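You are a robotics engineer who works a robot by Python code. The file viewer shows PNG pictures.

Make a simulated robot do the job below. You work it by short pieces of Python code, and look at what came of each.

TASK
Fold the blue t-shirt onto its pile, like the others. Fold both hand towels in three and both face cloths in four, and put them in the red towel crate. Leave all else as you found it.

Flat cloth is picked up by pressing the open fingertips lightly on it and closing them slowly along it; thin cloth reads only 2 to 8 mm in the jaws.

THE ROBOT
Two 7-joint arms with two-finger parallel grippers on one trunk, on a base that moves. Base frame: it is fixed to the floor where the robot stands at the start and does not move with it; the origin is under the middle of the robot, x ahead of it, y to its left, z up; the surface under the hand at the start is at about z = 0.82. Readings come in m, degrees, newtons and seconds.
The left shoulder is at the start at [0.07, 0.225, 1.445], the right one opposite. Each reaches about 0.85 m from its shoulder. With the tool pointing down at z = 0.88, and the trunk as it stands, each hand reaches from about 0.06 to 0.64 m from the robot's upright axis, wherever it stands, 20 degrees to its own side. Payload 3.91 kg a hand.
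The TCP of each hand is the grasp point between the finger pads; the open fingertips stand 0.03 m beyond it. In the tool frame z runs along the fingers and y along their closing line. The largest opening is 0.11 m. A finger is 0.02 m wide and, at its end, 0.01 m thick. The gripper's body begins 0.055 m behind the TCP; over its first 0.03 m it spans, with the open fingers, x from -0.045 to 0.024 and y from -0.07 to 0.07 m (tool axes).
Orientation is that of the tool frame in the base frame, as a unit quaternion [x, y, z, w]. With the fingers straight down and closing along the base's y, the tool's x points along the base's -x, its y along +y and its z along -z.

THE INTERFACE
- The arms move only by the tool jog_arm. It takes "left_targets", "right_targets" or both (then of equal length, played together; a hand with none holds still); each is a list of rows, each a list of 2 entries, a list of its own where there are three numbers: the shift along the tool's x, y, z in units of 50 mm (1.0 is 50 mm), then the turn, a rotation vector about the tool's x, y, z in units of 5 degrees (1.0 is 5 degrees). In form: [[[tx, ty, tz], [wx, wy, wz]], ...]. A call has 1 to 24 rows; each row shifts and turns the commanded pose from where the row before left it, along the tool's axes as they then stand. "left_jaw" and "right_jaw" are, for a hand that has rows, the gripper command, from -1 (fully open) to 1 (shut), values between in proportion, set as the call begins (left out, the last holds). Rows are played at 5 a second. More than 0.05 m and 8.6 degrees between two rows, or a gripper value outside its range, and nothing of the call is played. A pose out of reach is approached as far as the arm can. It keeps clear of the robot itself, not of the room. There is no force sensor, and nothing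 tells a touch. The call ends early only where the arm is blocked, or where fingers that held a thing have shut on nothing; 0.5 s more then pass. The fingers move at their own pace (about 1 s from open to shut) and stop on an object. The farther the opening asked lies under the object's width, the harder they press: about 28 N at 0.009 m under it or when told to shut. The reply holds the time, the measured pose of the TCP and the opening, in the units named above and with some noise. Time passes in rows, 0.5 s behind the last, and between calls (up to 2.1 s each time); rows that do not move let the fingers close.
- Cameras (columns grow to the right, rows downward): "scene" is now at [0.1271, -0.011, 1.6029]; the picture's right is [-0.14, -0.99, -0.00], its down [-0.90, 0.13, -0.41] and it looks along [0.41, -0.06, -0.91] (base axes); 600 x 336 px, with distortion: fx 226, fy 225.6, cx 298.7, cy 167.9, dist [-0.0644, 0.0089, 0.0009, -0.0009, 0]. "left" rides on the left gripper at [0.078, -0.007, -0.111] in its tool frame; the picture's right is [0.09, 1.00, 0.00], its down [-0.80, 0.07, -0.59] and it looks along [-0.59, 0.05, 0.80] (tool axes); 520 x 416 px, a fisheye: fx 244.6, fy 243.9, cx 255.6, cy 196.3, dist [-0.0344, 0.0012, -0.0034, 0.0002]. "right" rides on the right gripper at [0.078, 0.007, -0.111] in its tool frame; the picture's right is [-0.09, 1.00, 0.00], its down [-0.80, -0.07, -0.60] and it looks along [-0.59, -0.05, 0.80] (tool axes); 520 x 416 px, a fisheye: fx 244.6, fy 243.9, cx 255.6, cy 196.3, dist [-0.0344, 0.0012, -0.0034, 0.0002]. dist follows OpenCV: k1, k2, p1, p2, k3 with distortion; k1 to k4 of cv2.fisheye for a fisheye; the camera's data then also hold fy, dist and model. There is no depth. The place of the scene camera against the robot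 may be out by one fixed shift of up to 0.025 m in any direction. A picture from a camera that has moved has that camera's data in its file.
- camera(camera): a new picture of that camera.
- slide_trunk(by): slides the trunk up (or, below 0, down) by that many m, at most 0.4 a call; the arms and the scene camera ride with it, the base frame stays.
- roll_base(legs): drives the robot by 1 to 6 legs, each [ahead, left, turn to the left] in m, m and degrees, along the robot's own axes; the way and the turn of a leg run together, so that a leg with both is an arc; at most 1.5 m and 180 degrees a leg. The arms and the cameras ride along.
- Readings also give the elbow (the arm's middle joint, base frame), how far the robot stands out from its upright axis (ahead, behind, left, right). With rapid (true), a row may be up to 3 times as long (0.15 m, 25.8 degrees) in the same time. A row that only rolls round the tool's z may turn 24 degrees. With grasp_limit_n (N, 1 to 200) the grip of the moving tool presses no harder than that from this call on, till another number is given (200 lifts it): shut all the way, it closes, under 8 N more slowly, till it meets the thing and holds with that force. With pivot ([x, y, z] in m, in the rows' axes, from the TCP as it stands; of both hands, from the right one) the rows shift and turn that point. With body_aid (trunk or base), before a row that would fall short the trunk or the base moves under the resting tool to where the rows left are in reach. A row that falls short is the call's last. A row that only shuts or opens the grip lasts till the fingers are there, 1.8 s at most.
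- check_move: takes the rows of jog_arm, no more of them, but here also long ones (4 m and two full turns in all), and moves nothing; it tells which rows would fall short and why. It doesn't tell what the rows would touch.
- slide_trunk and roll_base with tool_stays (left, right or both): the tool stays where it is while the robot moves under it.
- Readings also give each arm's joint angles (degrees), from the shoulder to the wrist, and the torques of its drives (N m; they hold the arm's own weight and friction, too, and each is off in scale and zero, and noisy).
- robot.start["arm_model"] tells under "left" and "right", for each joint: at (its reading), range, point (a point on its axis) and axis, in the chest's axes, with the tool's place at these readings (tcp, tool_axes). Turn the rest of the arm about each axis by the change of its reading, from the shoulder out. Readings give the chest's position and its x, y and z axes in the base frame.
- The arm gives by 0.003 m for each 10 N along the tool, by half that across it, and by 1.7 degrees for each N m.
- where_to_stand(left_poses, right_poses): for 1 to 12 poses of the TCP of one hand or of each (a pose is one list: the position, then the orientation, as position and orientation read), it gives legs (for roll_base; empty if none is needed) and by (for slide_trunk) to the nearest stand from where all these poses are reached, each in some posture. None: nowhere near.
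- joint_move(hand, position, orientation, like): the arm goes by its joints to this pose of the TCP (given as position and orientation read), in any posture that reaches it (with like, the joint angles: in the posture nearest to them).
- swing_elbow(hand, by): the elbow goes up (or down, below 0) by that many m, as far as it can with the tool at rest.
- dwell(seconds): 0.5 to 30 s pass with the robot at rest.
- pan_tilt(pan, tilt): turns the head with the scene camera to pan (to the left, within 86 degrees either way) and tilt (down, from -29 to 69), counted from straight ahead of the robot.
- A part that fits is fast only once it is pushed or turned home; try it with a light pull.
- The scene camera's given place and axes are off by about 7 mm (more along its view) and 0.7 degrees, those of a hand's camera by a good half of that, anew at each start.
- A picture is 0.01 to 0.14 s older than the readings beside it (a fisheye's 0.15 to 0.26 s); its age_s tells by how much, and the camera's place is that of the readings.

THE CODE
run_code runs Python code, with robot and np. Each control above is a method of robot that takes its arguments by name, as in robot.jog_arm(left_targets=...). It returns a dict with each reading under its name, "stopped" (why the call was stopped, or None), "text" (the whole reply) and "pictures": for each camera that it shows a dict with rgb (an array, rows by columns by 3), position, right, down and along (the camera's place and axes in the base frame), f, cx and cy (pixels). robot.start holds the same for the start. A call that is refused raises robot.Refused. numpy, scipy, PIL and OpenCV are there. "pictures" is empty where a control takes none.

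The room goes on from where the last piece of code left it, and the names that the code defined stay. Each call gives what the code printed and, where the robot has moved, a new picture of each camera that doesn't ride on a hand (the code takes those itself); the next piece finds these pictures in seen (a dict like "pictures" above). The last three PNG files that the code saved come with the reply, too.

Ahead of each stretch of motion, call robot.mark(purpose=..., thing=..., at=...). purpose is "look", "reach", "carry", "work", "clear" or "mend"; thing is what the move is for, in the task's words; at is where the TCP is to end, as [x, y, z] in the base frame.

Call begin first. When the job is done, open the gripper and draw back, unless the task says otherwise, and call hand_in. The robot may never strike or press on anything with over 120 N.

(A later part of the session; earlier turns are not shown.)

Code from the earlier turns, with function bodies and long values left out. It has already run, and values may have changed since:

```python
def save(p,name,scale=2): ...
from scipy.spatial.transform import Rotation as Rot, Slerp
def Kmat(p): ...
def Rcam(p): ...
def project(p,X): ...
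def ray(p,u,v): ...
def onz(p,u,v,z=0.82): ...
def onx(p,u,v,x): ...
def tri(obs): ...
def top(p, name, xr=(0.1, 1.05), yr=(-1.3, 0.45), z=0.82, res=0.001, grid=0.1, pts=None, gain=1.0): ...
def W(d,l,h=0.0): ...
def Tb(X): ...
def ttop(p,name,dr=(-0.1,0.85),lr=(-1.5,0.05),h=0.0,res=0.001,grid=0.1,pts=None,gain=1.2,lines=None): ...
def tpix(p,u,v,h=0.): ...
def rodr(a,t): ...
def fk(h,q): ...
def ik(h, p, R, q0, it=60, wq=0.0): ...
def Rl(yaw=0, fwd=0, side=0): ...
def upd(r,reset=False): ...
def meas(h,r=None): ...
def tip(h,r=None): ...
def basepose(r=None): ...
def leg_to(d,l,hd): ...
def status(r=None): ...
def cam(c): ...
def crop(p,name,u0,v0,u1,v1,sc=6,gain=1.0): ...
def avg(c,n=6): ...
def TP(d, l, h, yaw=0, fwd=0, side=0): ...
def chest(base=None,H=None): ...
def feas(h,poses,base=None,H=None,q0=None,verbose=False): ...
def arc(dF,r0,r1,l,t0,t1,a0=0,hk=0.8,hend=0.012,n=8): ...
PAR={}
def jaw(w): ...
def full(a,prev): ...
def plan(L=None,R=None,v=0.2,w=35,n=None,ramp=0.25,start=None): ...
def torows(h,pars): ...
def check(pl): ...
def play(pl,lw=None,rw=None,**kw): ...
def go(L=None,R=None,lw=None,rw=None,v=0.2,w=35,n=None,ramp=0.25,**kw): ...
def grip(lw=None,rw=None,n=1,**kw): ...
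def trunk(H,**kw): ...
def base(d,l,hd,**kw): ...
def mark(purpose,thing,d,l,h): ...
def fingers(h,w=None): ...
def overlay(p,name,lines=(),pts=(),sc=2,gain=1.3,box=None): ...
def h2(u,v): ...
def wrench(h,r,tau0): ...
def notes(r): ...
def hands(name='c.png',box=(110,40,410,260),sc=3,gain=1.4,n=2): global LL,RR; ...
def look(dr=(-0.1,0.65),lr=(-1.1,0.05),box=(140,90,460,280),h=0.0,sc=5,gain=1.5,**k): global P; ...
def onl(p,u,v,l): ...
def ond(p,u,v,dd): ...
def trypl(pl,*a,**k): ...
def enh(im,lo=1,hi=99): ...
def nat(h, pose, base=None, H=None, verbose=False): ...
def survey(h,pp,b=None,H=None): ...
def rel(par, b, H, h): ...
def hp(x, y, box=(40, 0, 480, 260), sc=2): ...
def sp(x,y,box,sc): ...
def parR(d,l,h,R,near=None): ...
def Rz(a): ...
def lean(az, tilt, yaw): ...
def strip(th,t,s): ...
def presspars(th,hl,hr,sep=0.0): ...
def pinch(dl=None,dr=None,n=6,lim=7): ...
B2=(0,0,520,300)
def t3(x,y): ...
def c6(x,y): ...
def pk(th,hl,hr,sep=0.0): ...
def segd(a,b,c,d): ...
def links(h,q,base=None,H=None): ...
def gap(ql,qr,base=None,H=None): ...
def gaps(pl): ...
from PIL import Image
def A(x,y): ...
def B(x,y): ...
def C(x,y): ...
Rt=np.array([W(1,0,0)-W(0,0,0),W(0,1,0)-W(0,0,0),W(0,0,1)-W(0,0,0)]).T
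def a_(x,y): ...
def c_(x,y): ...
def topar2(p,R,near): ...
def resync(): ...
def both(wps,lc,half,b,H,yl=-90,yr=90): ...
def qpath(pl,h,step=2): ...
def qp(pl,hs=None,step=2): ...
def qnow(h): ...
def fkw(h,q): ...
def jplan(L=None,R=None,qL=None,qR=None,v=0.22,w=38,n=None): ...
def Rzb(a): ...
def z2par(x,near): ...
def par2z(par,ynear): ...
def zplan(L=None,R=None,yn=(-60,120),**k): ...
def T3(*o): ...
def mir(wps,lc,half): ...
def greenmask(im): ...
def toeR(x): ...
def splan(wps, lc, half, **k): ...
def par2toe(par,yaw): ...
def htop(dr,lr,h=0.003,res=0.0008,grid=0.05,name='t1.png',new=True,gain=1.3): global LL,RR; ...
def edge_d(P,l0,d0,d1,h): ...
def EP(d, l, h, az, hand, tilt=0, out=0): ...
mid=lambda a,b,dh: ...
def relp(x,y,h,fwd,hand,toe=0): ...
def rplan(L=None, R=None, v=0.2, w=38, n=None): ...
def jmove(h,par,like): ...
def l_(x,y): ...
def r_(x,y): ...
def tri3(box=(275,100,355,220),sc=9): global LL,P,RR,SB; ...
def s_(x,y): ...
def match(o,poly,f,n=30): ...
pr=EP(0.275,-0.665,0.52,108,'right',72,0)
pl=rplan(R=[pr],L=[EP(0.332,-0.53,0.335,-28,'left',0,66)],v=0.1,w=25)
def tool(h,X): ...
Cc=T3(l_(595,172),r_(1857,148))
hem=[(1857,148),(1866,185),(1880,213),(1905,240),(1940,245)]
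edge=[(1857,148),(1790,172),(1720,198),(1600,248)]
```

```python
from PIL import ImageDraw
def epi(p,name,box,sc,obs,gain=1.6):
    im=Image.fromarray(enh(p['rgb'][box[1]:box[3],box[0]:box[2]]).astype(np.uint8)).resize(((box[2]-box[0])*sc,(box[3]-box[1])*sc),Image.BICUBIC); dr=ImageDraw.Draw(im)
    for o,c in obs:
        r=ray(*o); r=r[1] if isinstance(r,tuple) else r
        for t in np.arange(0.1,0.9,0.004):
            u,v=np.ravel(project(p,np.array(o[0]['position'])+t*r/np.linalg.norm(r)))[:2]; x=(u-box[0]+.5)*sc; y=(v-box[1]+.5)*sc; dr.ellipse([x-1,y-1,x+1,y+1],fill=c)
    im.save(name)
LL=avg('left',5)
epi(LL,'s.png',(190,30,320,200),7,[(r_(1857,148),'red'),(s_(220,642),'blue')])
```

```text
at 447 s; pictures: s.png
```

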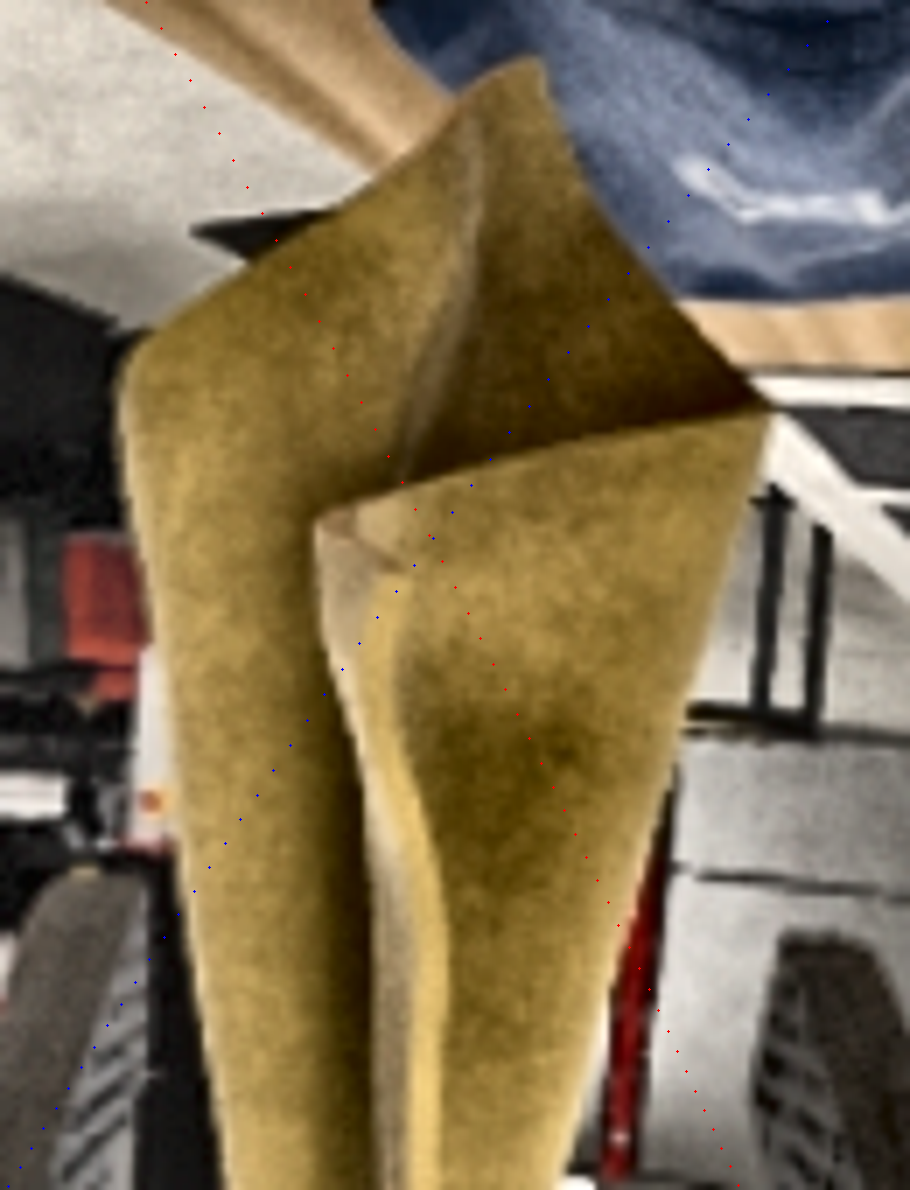

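```python
def z_(x,y): return (LL,190+(x+.5)/7-.5,30+(y+.5)/7-.5)
for o in ([z_(400,570),r_(1857,148)],[z_(400,570),s_(220,642)],[z_(400,570),r_(1857,148),s_(220,642)]):
    c=T3(*o); print(c,tool('left',c[0]))
for xy in ((378,680),(415,840)):
    m=match(z_(*xy),edge,r_); m2=match(z_(*xy),[(220,642),(262,570),(330,410),(400,260)],s_); print(xy,m,tool('left',m[0]),m2,tool('left',m2[0]))
m=match(z_(320,525),hem,r_); print(m,tool('left',m[0]))
```

```text
(array([ 0.2981, -0.5827,  0.2891]), [[2.7, -1.3], [-1.5, 1.0]]) [ 0.0171 -0.0062  0.0748]
(array([ 0.3041, -0.5677,  0.2929]), [[0.5, 0.3], [-0.1, 0.2]]) [ 0.0202 -0.0079  0.0585]
(array([ 0.3014, -0.5747,  0.29  ]), [[1.8, -1.8], [-5.3, -4.1], [2.5, 1.6]]) [ 0.0198 -0.007   0.0665]
(378, 680) (array([ 0.2935, -0.5833,  0.3049]), array([1839.,  155.]), np.float64(0.8)) [ 0.0015 -0.01    0.0707] (array([ 0.3002, -0.571 ,  0.3062]), array([227., 630.]), np.float64(0.4)) [ 0.0061 -0.0098  0.0574]
(415, 840) (array([ 0.2958, -0.5931,  0.3259]), array([1829.,  158.]), np.float64(0.9)) [-0.0207 -0.0033  0.069 ] (array([ 0.3025, -0.5794,  0.3257]), array([250., 590.]), np.float64(0.0)) [-0.0143 -0.0038  0.0552]
(array([ 0.2669, -0.611 ,  0.2781]), array([1879.,  211.]), np.float64(2.7)) [ 0.0108 -0.0206  0.1154]
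at 447 s; pictures: none, as the robot has not moved
```

```python
def tshift(h,v):
    x=np.array(PAR[h],float); Rm=TP(*x)[1]; x[:3]+=Rt.T@Rm@np.array(v); return x
pl=rplan(L=[tshift('left',(-0.001,-0.009,0.086))],v=0.09); trypl(pl); status()
tri3((260,105,355,230),8)
```

```text
check 6 rows: every row is in reach
t 449.6 base [-0.214 -0.594 -0.2  ] H 1.4433 head [0.0, 50.1]
left tip [ 0.287  -0.596   0.3013] err mm [-0.1 -0.5  0.5] w 0.0601 q [76.2, 24.5, -96.8, 57.6, -61.7, 61.2, 11.6] elbow [ 0.13 -0.27  0.55] tau [21.9, -0.91, 6.53, 0.85, 0.27, 0.89, 0.02]
right tip [ 0.2757 -0.6653  0.5202] err mm [ 0.6 -0.4  0.1] w 0.0056 q [89.7, 53.0, -85.7, 90.4, -48.6, 63.6, -41.7] elbow [ 0.05 -1.05  0.62] tau [16.49, 0.4, 8.9, -0.36, 1.17, 0.64, -0.07]
at 450 s; pictures: scene, s.png
```

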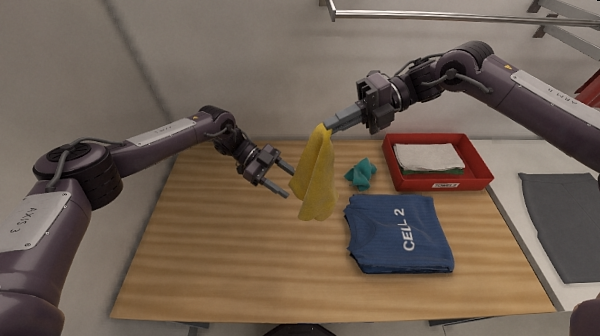

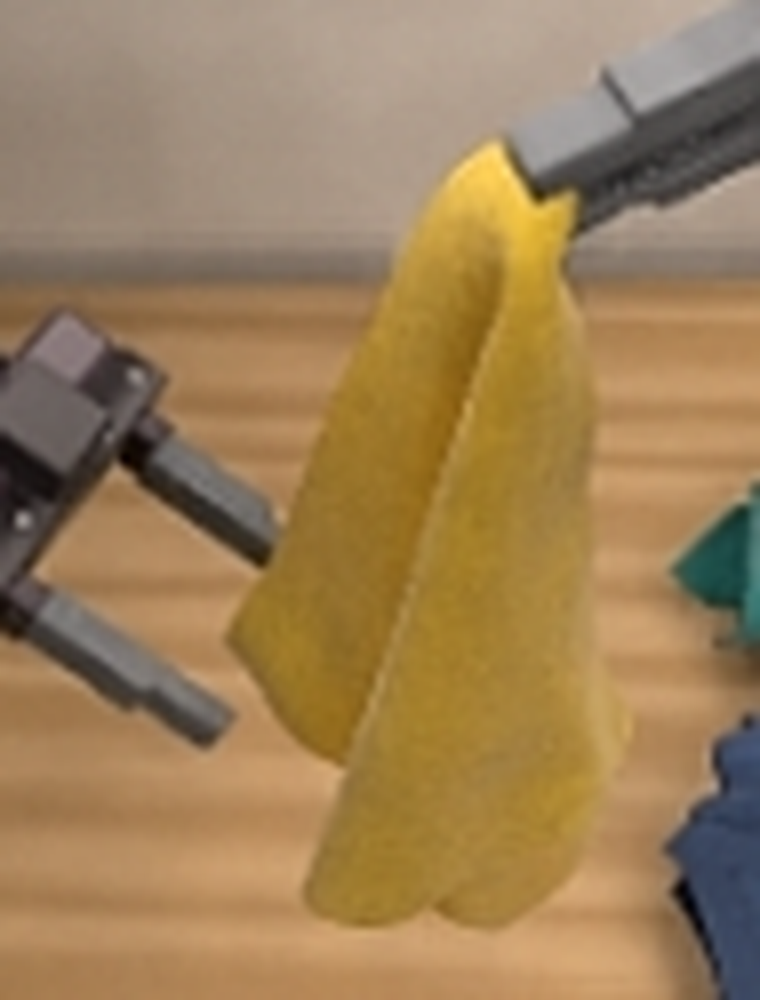

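View /workdir/runs/start0/c.png

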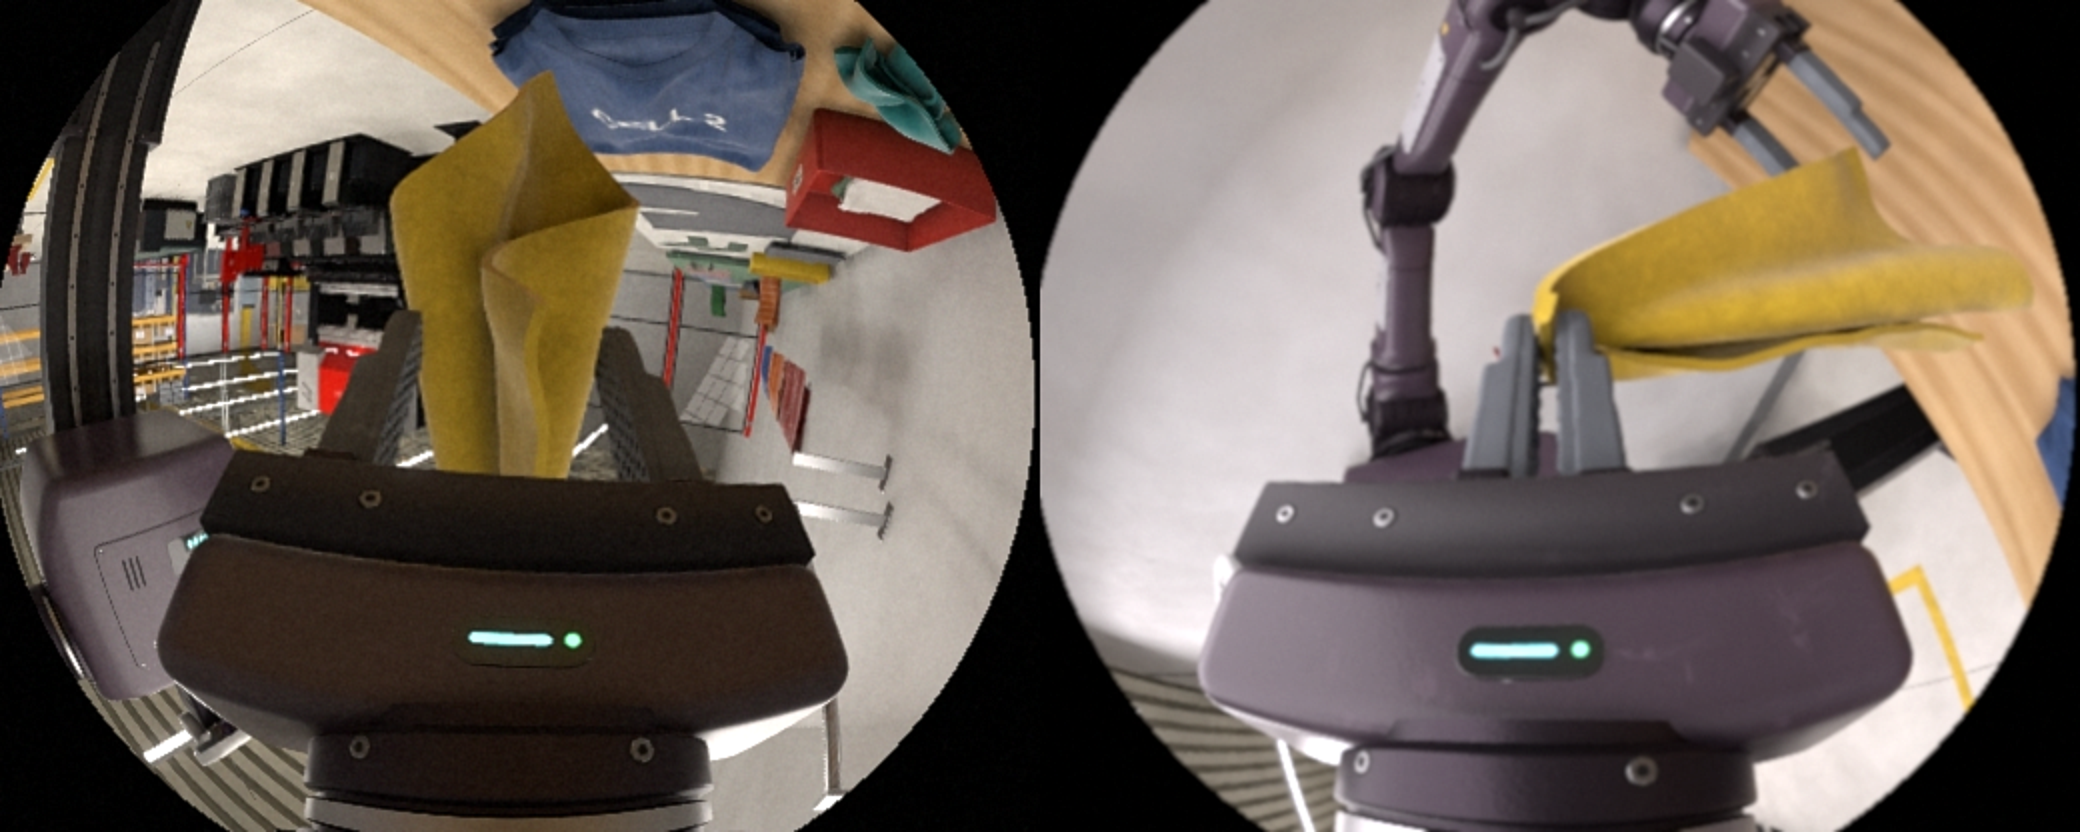

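```python
x=tshift('left',(-0.001,0.002,0.006))
pl={'left':np.array([x]*6)}
play(pl,0,None,grasp_limit_n=15); status()
hands('c.png',(190,70,330,200),6,gain=1.4)
```

```text
t 451.4 base [-0.214 -0.594 -0.2  ] H 1.4433 head [0.0, 50.1]
left tip [ 0.2855 -0.6014  0.2999] err mm [-0.5  0.3  0.5] w 0.0199 q [75.7, 24.0, -96.4, 57.4, -61.6, 60.9, 12.0] elbow [ 0.13 -0.27  0.55] tau [21.88, -1.55, 6.47, 1.29, 0.41, 0.86, 0.03]
right tip [ 0.2756 -0.6652  0.5203] err mm [ 0.5 -0.3  0.2] w 0.0056 q [89.7, 53.1, -85.7, 90.4, -48.6, 63.6, -41.7] elbow [ 0.05 -1.05  0.62] tau [16.51, 0.35, 8.79, -0.02, 1.16, 0.63, -0.07]
at 452 s; pictures: scene, c.png
```

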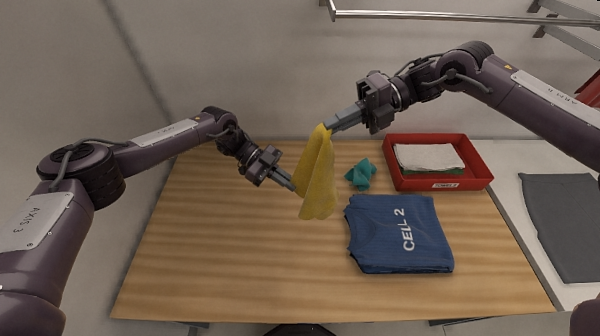

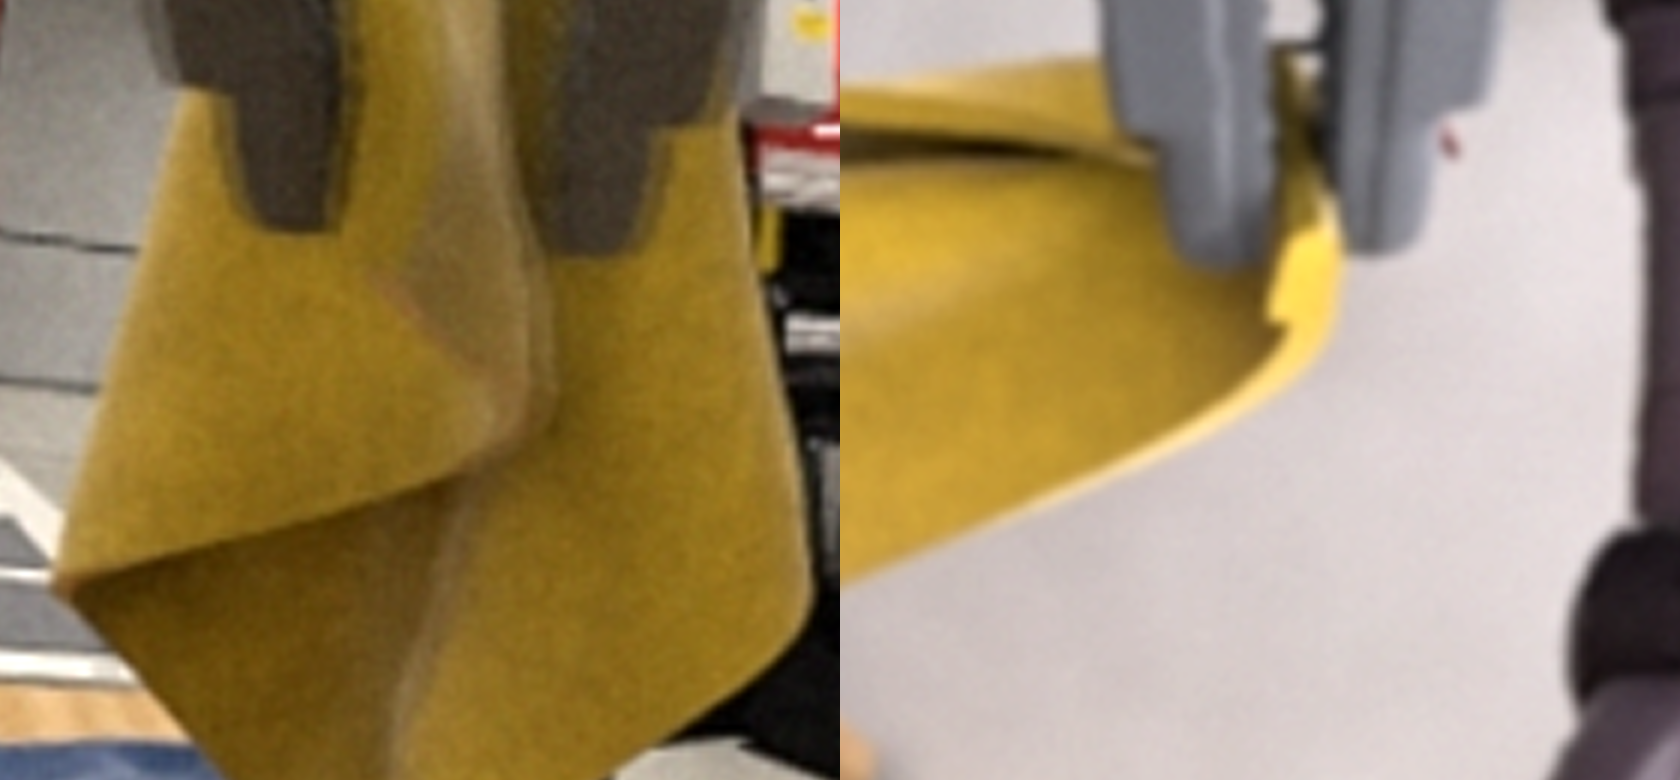

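```python
grip(0,None,grasp_limit_n=30); status()
def EPr(d,l,h,fwd,th,az=0):
    x=EP(d,l,h,az,'left',fwd,-th); x[3]+=360 if x[3]<0 else 0; return x
def dist(pl): return np.round(np.linalg.norm(pl['left'][:,:3]-pl['right'][:,:3],axis=1),3)
L=[EP(0.305,-0.515,0.31,-12,'left',8,42),EP(0.33,-0.465,0.33,0,'left',22,12)]
Rm=Rot.from_matrix([TP(*PAR['right'])[1],TP(*EPr(0.33,-0.69,0.33,22,48))[1]])
from scipy.spatial.transform import Slerp
mid=Slerp([0,1],Rm)(0.5).as_matrix()
R=[topar2(W(0.30,-0.68,0.455)-0.03*mid[:,2],mid,PAR['right']),EPr(0.33,-0.69,0.33,22,48)]
pl=rplan(L=L,R=R,v=0.14,w=33); print(dist(pl)); qp(pl); gaps(pl); check(pl)
```

```text
t 455.0 base [-0.214 -0.594 -0.2  ] H 1.4433 head [0.0, 50.1]
left tip [ 0.2856 -0.6019  0.2993] err mm [-0.4 -0.3 -0. ] w 0.003 q [75.8, 23.9, -96.4, 57.5, -61.5, 60.6, 11.9] elbow [ 0.13 -0.27  0.55] tau [21.87, -0.73, 6.9, 0.85, 0.4, 0.77, 0.11]
right tip [ 0.2757 -0.6653  0.5202] err mm [ 0.6 -0.4  0.1] w 0.0056 q [89.7, 53.1, -85.8, 90.4, -48.6, 63.6, -41.7] elbow [ 0.05 -1.05  0.62] tau [16.5, 0.12, 8.78, -0.18, 1.14, 0.67, -0.09]
[0.229 0.229 0.228 0.227 0.225 0.224 0.223 0.221 0.22  0.219 0.218 0.217
 0.216 0.216 0.217 0.218 0.22  0.222 0.225]
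left maxerr 0.0007
  q3 [-95 -91 -89 -87 -86 -85 -85 -86 -87 -88] -87
  q4 [ 59  67  74  81  88  94 100 103 106 107] 107
  q5 [-62 -61 -59 -58 -57 -57 -59 -61 -64 -67] -66
  q6 [ 58  50  42  34  26  17   7  -1  -9 -15] -15
  q7 [13 16 20 24 28 33 38 42 47 52] 52
right maxerr 0.0005
  q3 [ -89  -93  -97 -101 -104 -107 -109 -112 -115 -117] -116
  q4 [ 89  89  90  91  94  97 100 102 103 102] 102
  q5 [-49 -49 -49 -47 -45 -41 -37 -31 -25 -19] -19
  q6 [64 62 60 55 49 43 36 29 23 19] 19
  q7 [ -47  -56  -66  -76  -86  -97 -107 -118 -129 -138] -137
gap [0.217 0.228 0.238 0.244 0.246 0.244 0.24  0.235 0.232 0.232] q [ 85.  49. -88. 107. -67. -15.  52.] [  95.   57. -117.  102.  -19.   19. -138.]
check 19 rows: every row is in reach
at 456 s; pictures: scene
```

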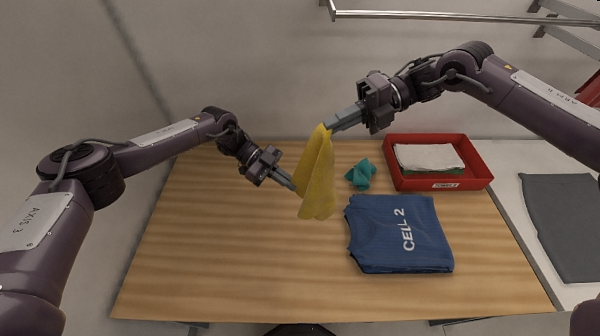

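```python
mark('work','yellow face cloth',0.33,-0.465,0.33)
trypl(pl); status()
```

```text
check 19 rows: every row is in reach
t 460.1 base [-0.214 -0.594 -0.2  ] H 1.4452 head [0.0, 50.1]
left tip [ 0.329  -0.4644  0.331 ] err mm [-1.1  0.5  1. ] w 0.003 q [82.6, 49.7, -85.3, 108.3, -67.8, -16.7, 51.7] elbow [ 0.07 -0.16  0.6 ] tau [17.22, -0.64, 8.38, 1.13, 0.66, -0.32, 0.09]
right tip [ 0.3298 -0.6897  0.3293] err mm [-0.2  0.3 -0.7] w 0.0056 q [94.6, 57.1, -116.9, 102.9, -19.1, 19.0, -138.0] elbow [ 0.03 -1.07  0.63] tau [15.39, 0.4, 7.88, 0.17, 1.38, 0.11, -0.03]
at 460 s; pictures: scene
```

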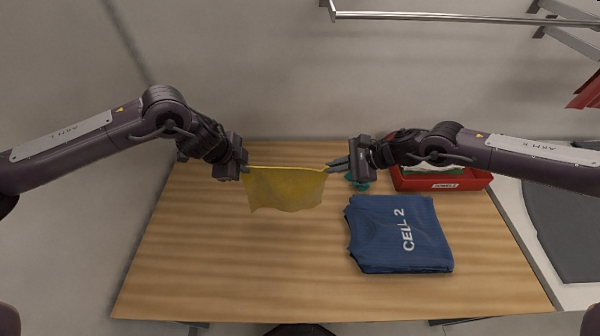

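```python
tri3((220,120,380,260),7)
```

```text
at 462 s; pictures: s.png
```

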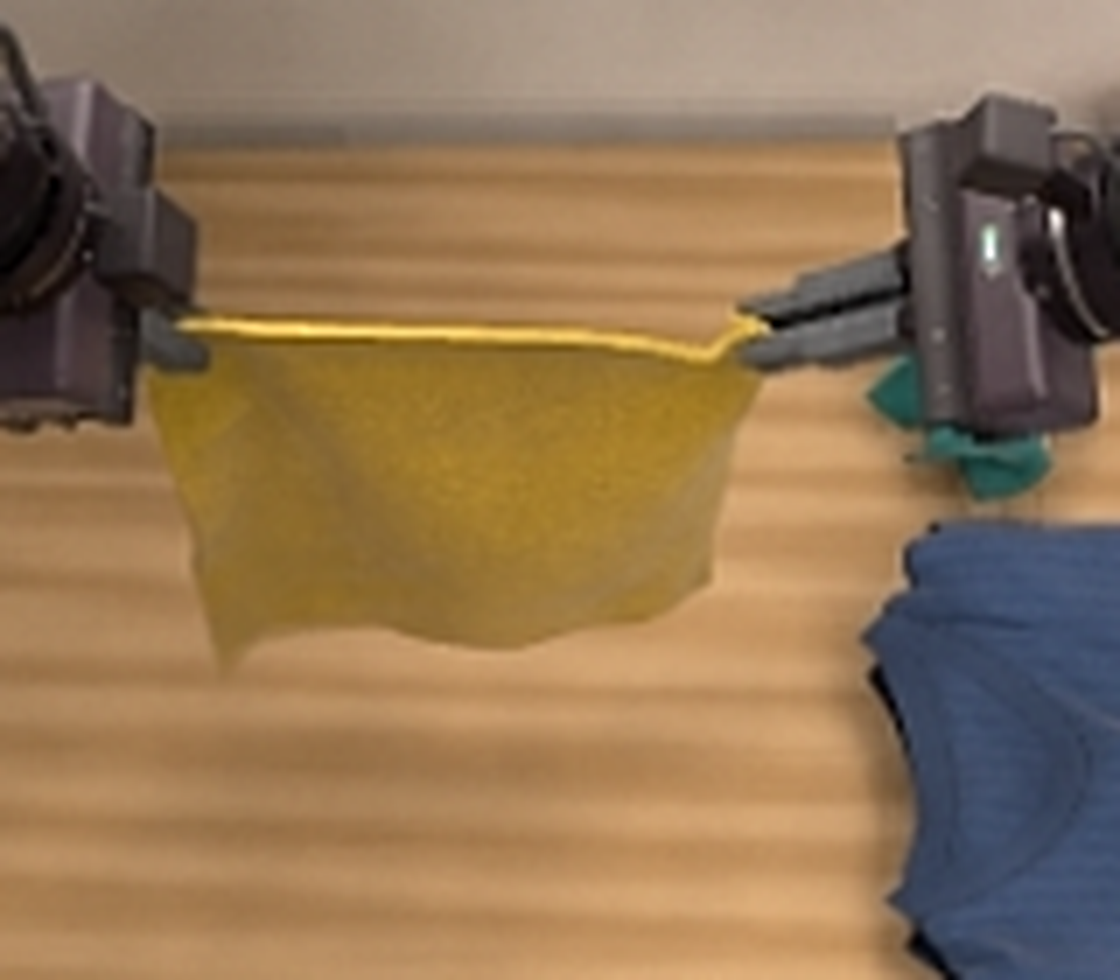

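View /workdir/runs/start0/c.png

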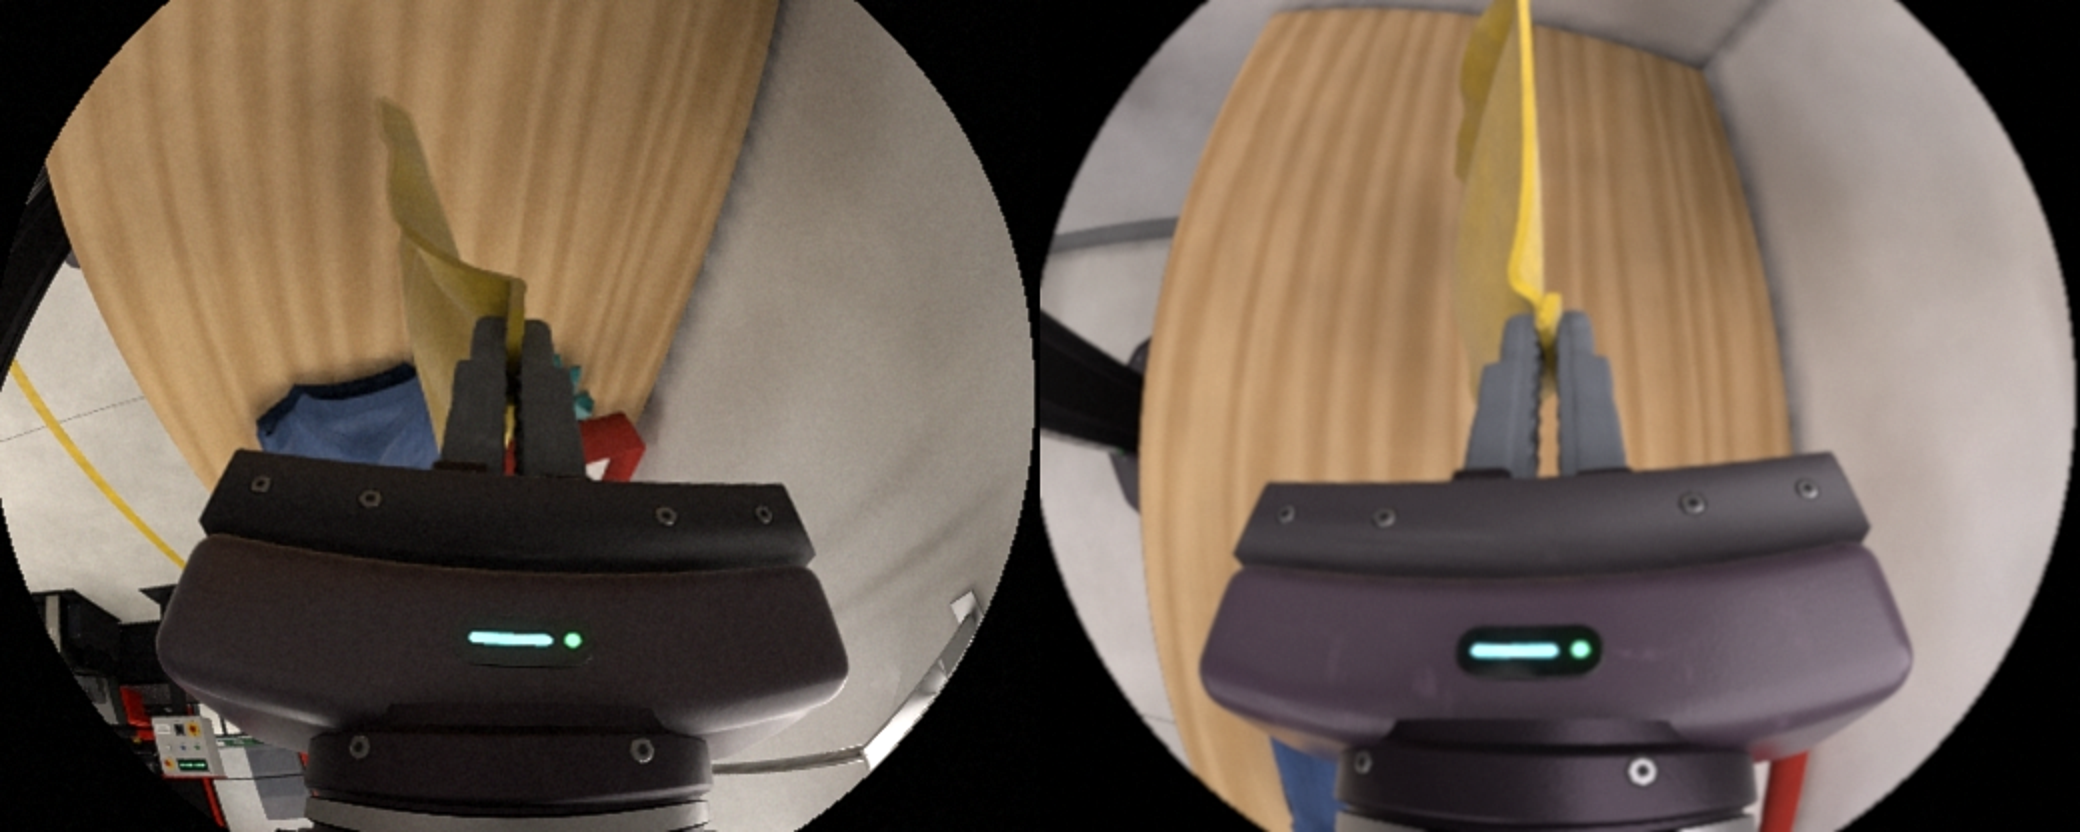

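```python
def two(wps,lc,half):
    # (d,h,fwd,toeL,thR)
    return dict(L=[EP(w[0],lc+half,w[1],0,'left',w[2],w[3]) for w in wps],R=[EPr(w[0],lc-half,w[1],w[2],w[4]) for w in wps])
lc=-0.525
lay=[(0.385,0.295,26,10,45),(0.325,0.232,24,8,42),(0.185,0.115,14,4,36)]
fold=[(0.235,0.095,2,3,34),(0.32,0.015,-16,2,32)]
pl=rplan(**two(lay+fold,lc,0.113),v=0.15,w=30); qp(pl); gaps(pl); check(pl)
```

```text
left maxerr 14.4693
  q3 [ -86  -87  -89  -92  -95  -98 -101 -100  -98 -100 -137] -144
  q4 [103  97  97 103 108 112 112 102  81  56  19] 14
  q5 [-65 -60 -57 -53 -51 -47 -45 -52 -61 -64 -55] -47
  q6 [-16 -16 -19 -24 -28 -33 -35 -28 -14  -2  39] 45
  q7 [47 39 37 39 40 41 41 44 40 32 37] 43
right maxerr 9.1922
  q3 [-116 -115 -116 -119 -121 -124 -126 -124 -122 -123 -132] -144
  q4 [ 98  91  90  96 100 104 105  97  79  58  25] 7
  q5 [-18 -16 -14 -12 -10  -8  -7 -13 -21 -25 -23] -4
  q6 [19 16 13  6  1 -5 -8 -2 13 29 50] 61
  q7 [-137 -137 -138 -139 -140 -141 -142 -135 -128 -127 -122] -102
gap [0.23  0.226 0.22  0.213 0.206 0.198 0.19  0.183 0.177 0.174 0.166] q [  61.   -2. -145.   14.  -48.   46.   43.] [  53.   -4. -145.    7.   -5.   61. -103.]
check 22 rows: left hand would fall short: row 22 (row 22: joint 3 at its end (1 is at the shoulder); short by 0.014 m and 2.0 degrees; another posture of the arm reaches the last pose; with body_aid the robot looks for a place from which the rows are in reach)
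right hand would fall short: row 22 (row 22: the arm is stretched; short by 0.01 m and 1.0 degrees; the last pose is in reach with the trunk moved by -0.15 m; with body_aid the robot looks for a place from which the rows are in reach)
at 464 s; pictures: scene
```

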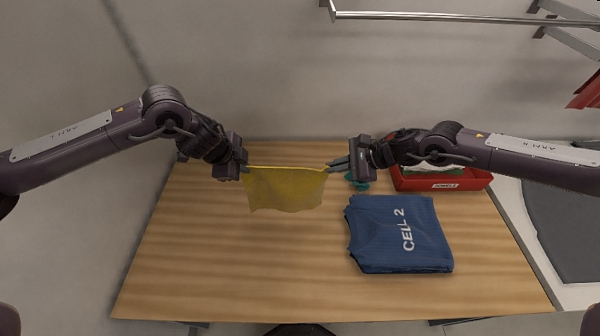

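```python
lay=[(0.315,0.293,24,10,45),(0.257,0.232,22,8,42),(0.118,0.118,12,4,36)]
fold=[(0.168,0.097,1,3,34),(0.252,0.015,-17,2,32)]
pl=rplan(**two(lay+fold,lc,0.113),v=0.15,w=30); qp(pl); r=check(pl)
assert 'every row' in r['text']
pl=rplan(**two(lay,lc,0.113),v=0.14,w=30); trypl(pl)
upd(robot.pan_tilt(pan=0,tilt=62)); status()
look((0.0,0.4),(-0.75,-0.3),(190,130,380,280),0.003,6,gain=1.2,res=0.0006,grid=0.05)
htop((0.0,0.4),(-0.75,-0.3),0.003,gain=1.1)
```

```text
left maxerr 0.0049
  q3 [ -86  -88  -90  -94  -98 -102 -104 -100  -99 -101 -108] -108
  q4 [108 111 114 117 121 122 120 104  85  63  30] 30
  q5 [-66 -61 -58 -54 -50 -45 -44 -57 -62 -65 -67] -67
  q6 [-17 -20 -24 -29 -34 -39 -41 -26 -14  -3  13] 12
  q7 [49 44 44 44 44 43 43 47 43 36 25] 24
right maxerr 0.0019
  q3 [-117 -117 -119 -122 -125 -128 -129 -125 -123 -123 -127] -126
  q4 [103 104 106 110 113 115 112 100  84  65  41] 41
  q5 [-18 -16 -14 -11  -8  -5  -4 -16 -22 -25 -27] -26
  q6 [ 16   8   3  -3  -8 -13 -15  -2  12  26  41] 41
  q7 [-137 -137 -138 -141 -142 -144 -143 -131 -127 -125 -124] -123
check 21 rows: every row is in reach
check 14 rows: every row is in reach
t 469.0 base [-0.214 -0.594 -0.2  ] H 1.4443 head [0.0, 62.0]
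left tip [ 0.1175 -0.4121  0.1185] err mm [-0.6 -0.1  0.5] w 0.003 q [57.7, 60.0, -104.9, 120.1, -43.4, -40.7, 43.0] elbow [-0.   -0.12  0.53] tau [9.99, 2.54, 5.11, 5.14, 0.38, -0.08, 0.02]
right tip [ 0.1182 -0.6366  0.1185] err mm [0.2 1.3 0.5] w 0.0056 q [68.7, 47.1, -128.4, 112.5, -4.5, -14.8, -143.4] elbow [ 0.05 -1.03  0.53] tau [10.6, 1.47, 4.78, 3.66, 1.06, 0.3, -0.03]
at 469 s; pictures: scene, t0.png, s.png, t1.png
```

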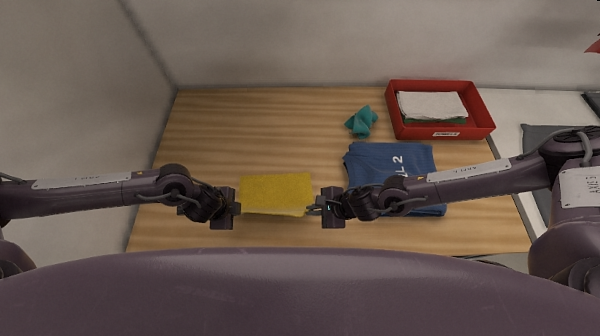

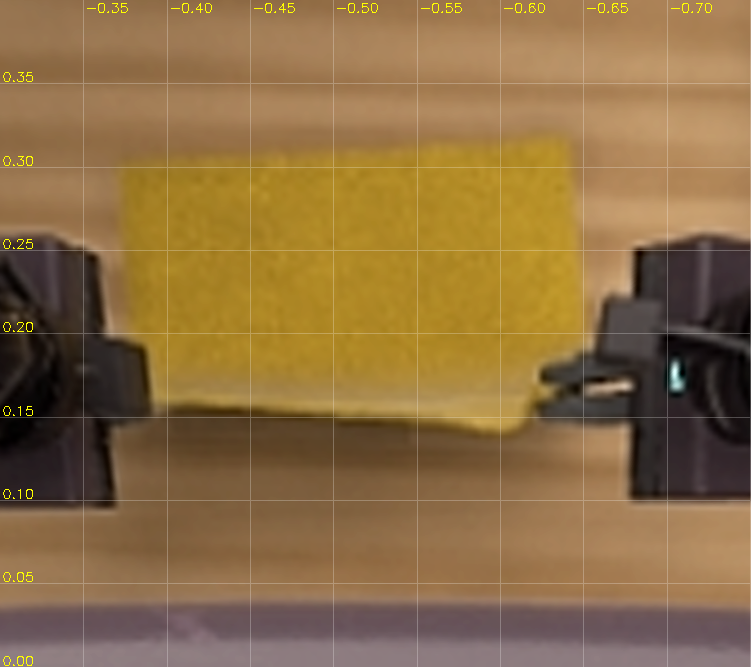

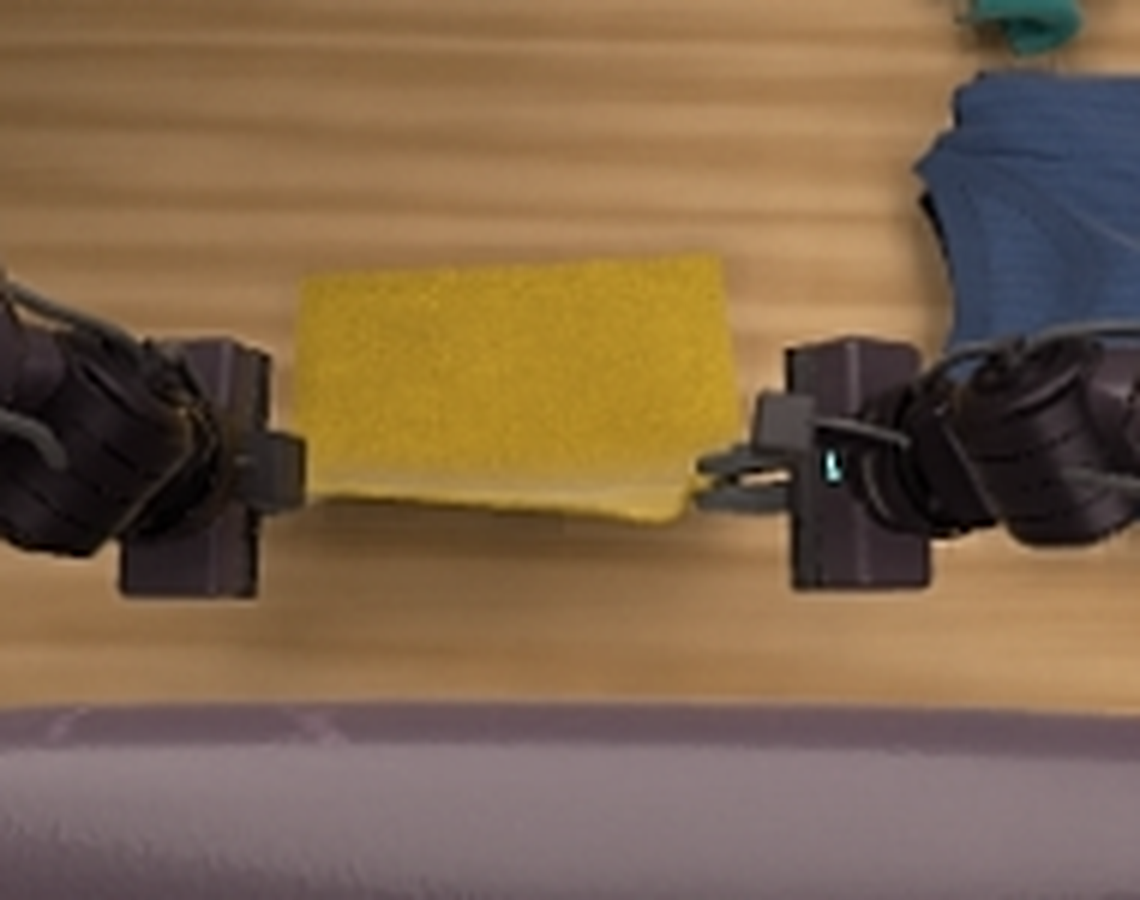

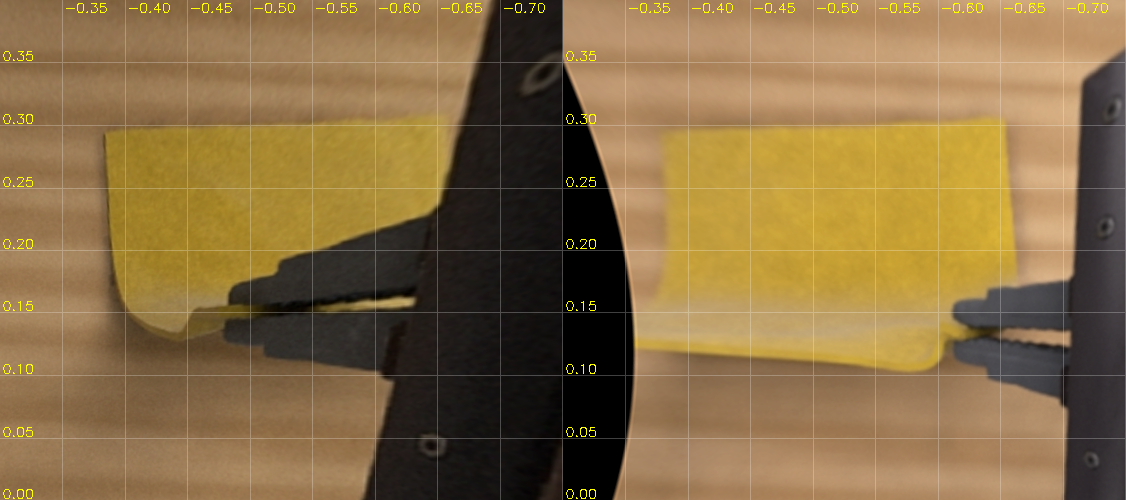

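```python
def foldpl(f):
    L=[EP(0.175,-0.410,0.108,1,'left',3,3),EP(0.228,-0.408,0.062,2,'left',f/2,2),EP(0.277,-0.406,0.013,3,'left',f,2)]
    R=[EPr(0.182,-0.635,0.108,3,35,1),EPr(0.238,-0.632,0.062,f/2,34,2),EPr(0.290,-0.630,0.016,f,33,3)]
    return rplan(L=L,R=R,v=0.13,w=30)
for f in (-17,-10):
    pl=foldpl(f); qp(pl); check(pl)
```

```text
left maxerr 0.0153
  q3 [-103 -100  -99 -100 -106] -135
  q4 [116 105  88  64  33] 18
  q5 [-49 -57 -62 -65 -67] -56
  q6 [-36 -26 -15  -4  11] 39
  q7 [46 49 45 38 27] 37
right maxerr 0.0294
  q3 [-127 -124 -122 -123 -129] -143
  q4 [109  99  84  61  33] 10
  q5 [ -9 -16 -22 -26 -25] -9
  q6 [-11   0  13  29  47] 62
  q7 [-139 -132 -128 -127 -125] -108
check 10 rows: every row is in reach
left maxerr 0.0021
  q3 [-103 -100  -99 -100 -102] -104
  q4 [116 105  90  71  50] 37
  q5 [-49 -57 -60 -61 -62] -61
  q6 [-36 -26 -17  -9   0] 5
  q7 [46 49 46 40 32] 28
right maxerr 0.0024
  q3 [-127 -124 -122 -123 -125] -128
  q4 [109 100  85  66  45] 32
  q5 [ -9 -16 -21 -23 -24] -23
  q6 [-11  -1  11  23  36] 43
  q7 [-139 -132 -129 -129 -128] -127
check 10 rows: every row is in reach
at 469 s; pictures: scene
```

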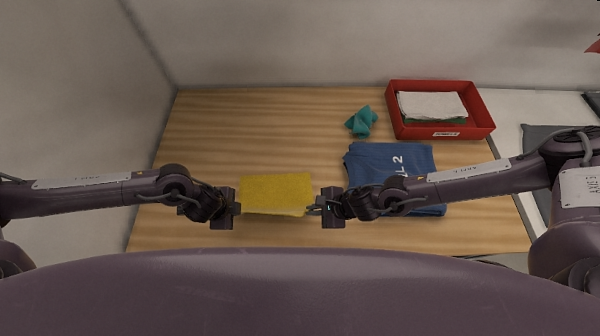

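```python
mark('work','yellow face cloth',0.277,-0.406,0.013)
pl=foldpl(-12); trypl(pl); status()
look((0.0,0.4),(-0.75,-0.3),(190,130,380,280),0.005,6,gain=1.2,res=0.0006,grid=0.05)
hands('c.png',B2,2,gain=1.1)
```

```text
check 10 rows: every row is in reach
t 472.0 base [-0.214 -0.594 -0.2  ] H 1.4443 head [0.0, 62.0]
left tip [ 0.277  -0.4054  0.0135] err mm [-0.2  0.6  0.6] w 0.003 q [59.3, 14.6, -101.6, 35.3, -64.2, 4.4, 26.2] elbow [ 0.11 -0.32  0.47] tau [19.62, -0.55, 3.47, 0.25, -0.38, 0.18, 0.09]
right tip [ 0.2912 -0.6291  0.0154] err mm [ 1.2  0.9 -0.6] w 0.0056 q [60.1, 3.8, -127.6, 29.3, -26.1, 45.4, -128.8] elbow [ 0.11 -0.83  0.46] tau [17.99, 0.19, 2.65, -1.86, 0.4, 0.14, -0.06]
at 472 s; pictures: scene, t0.png, s.png
```

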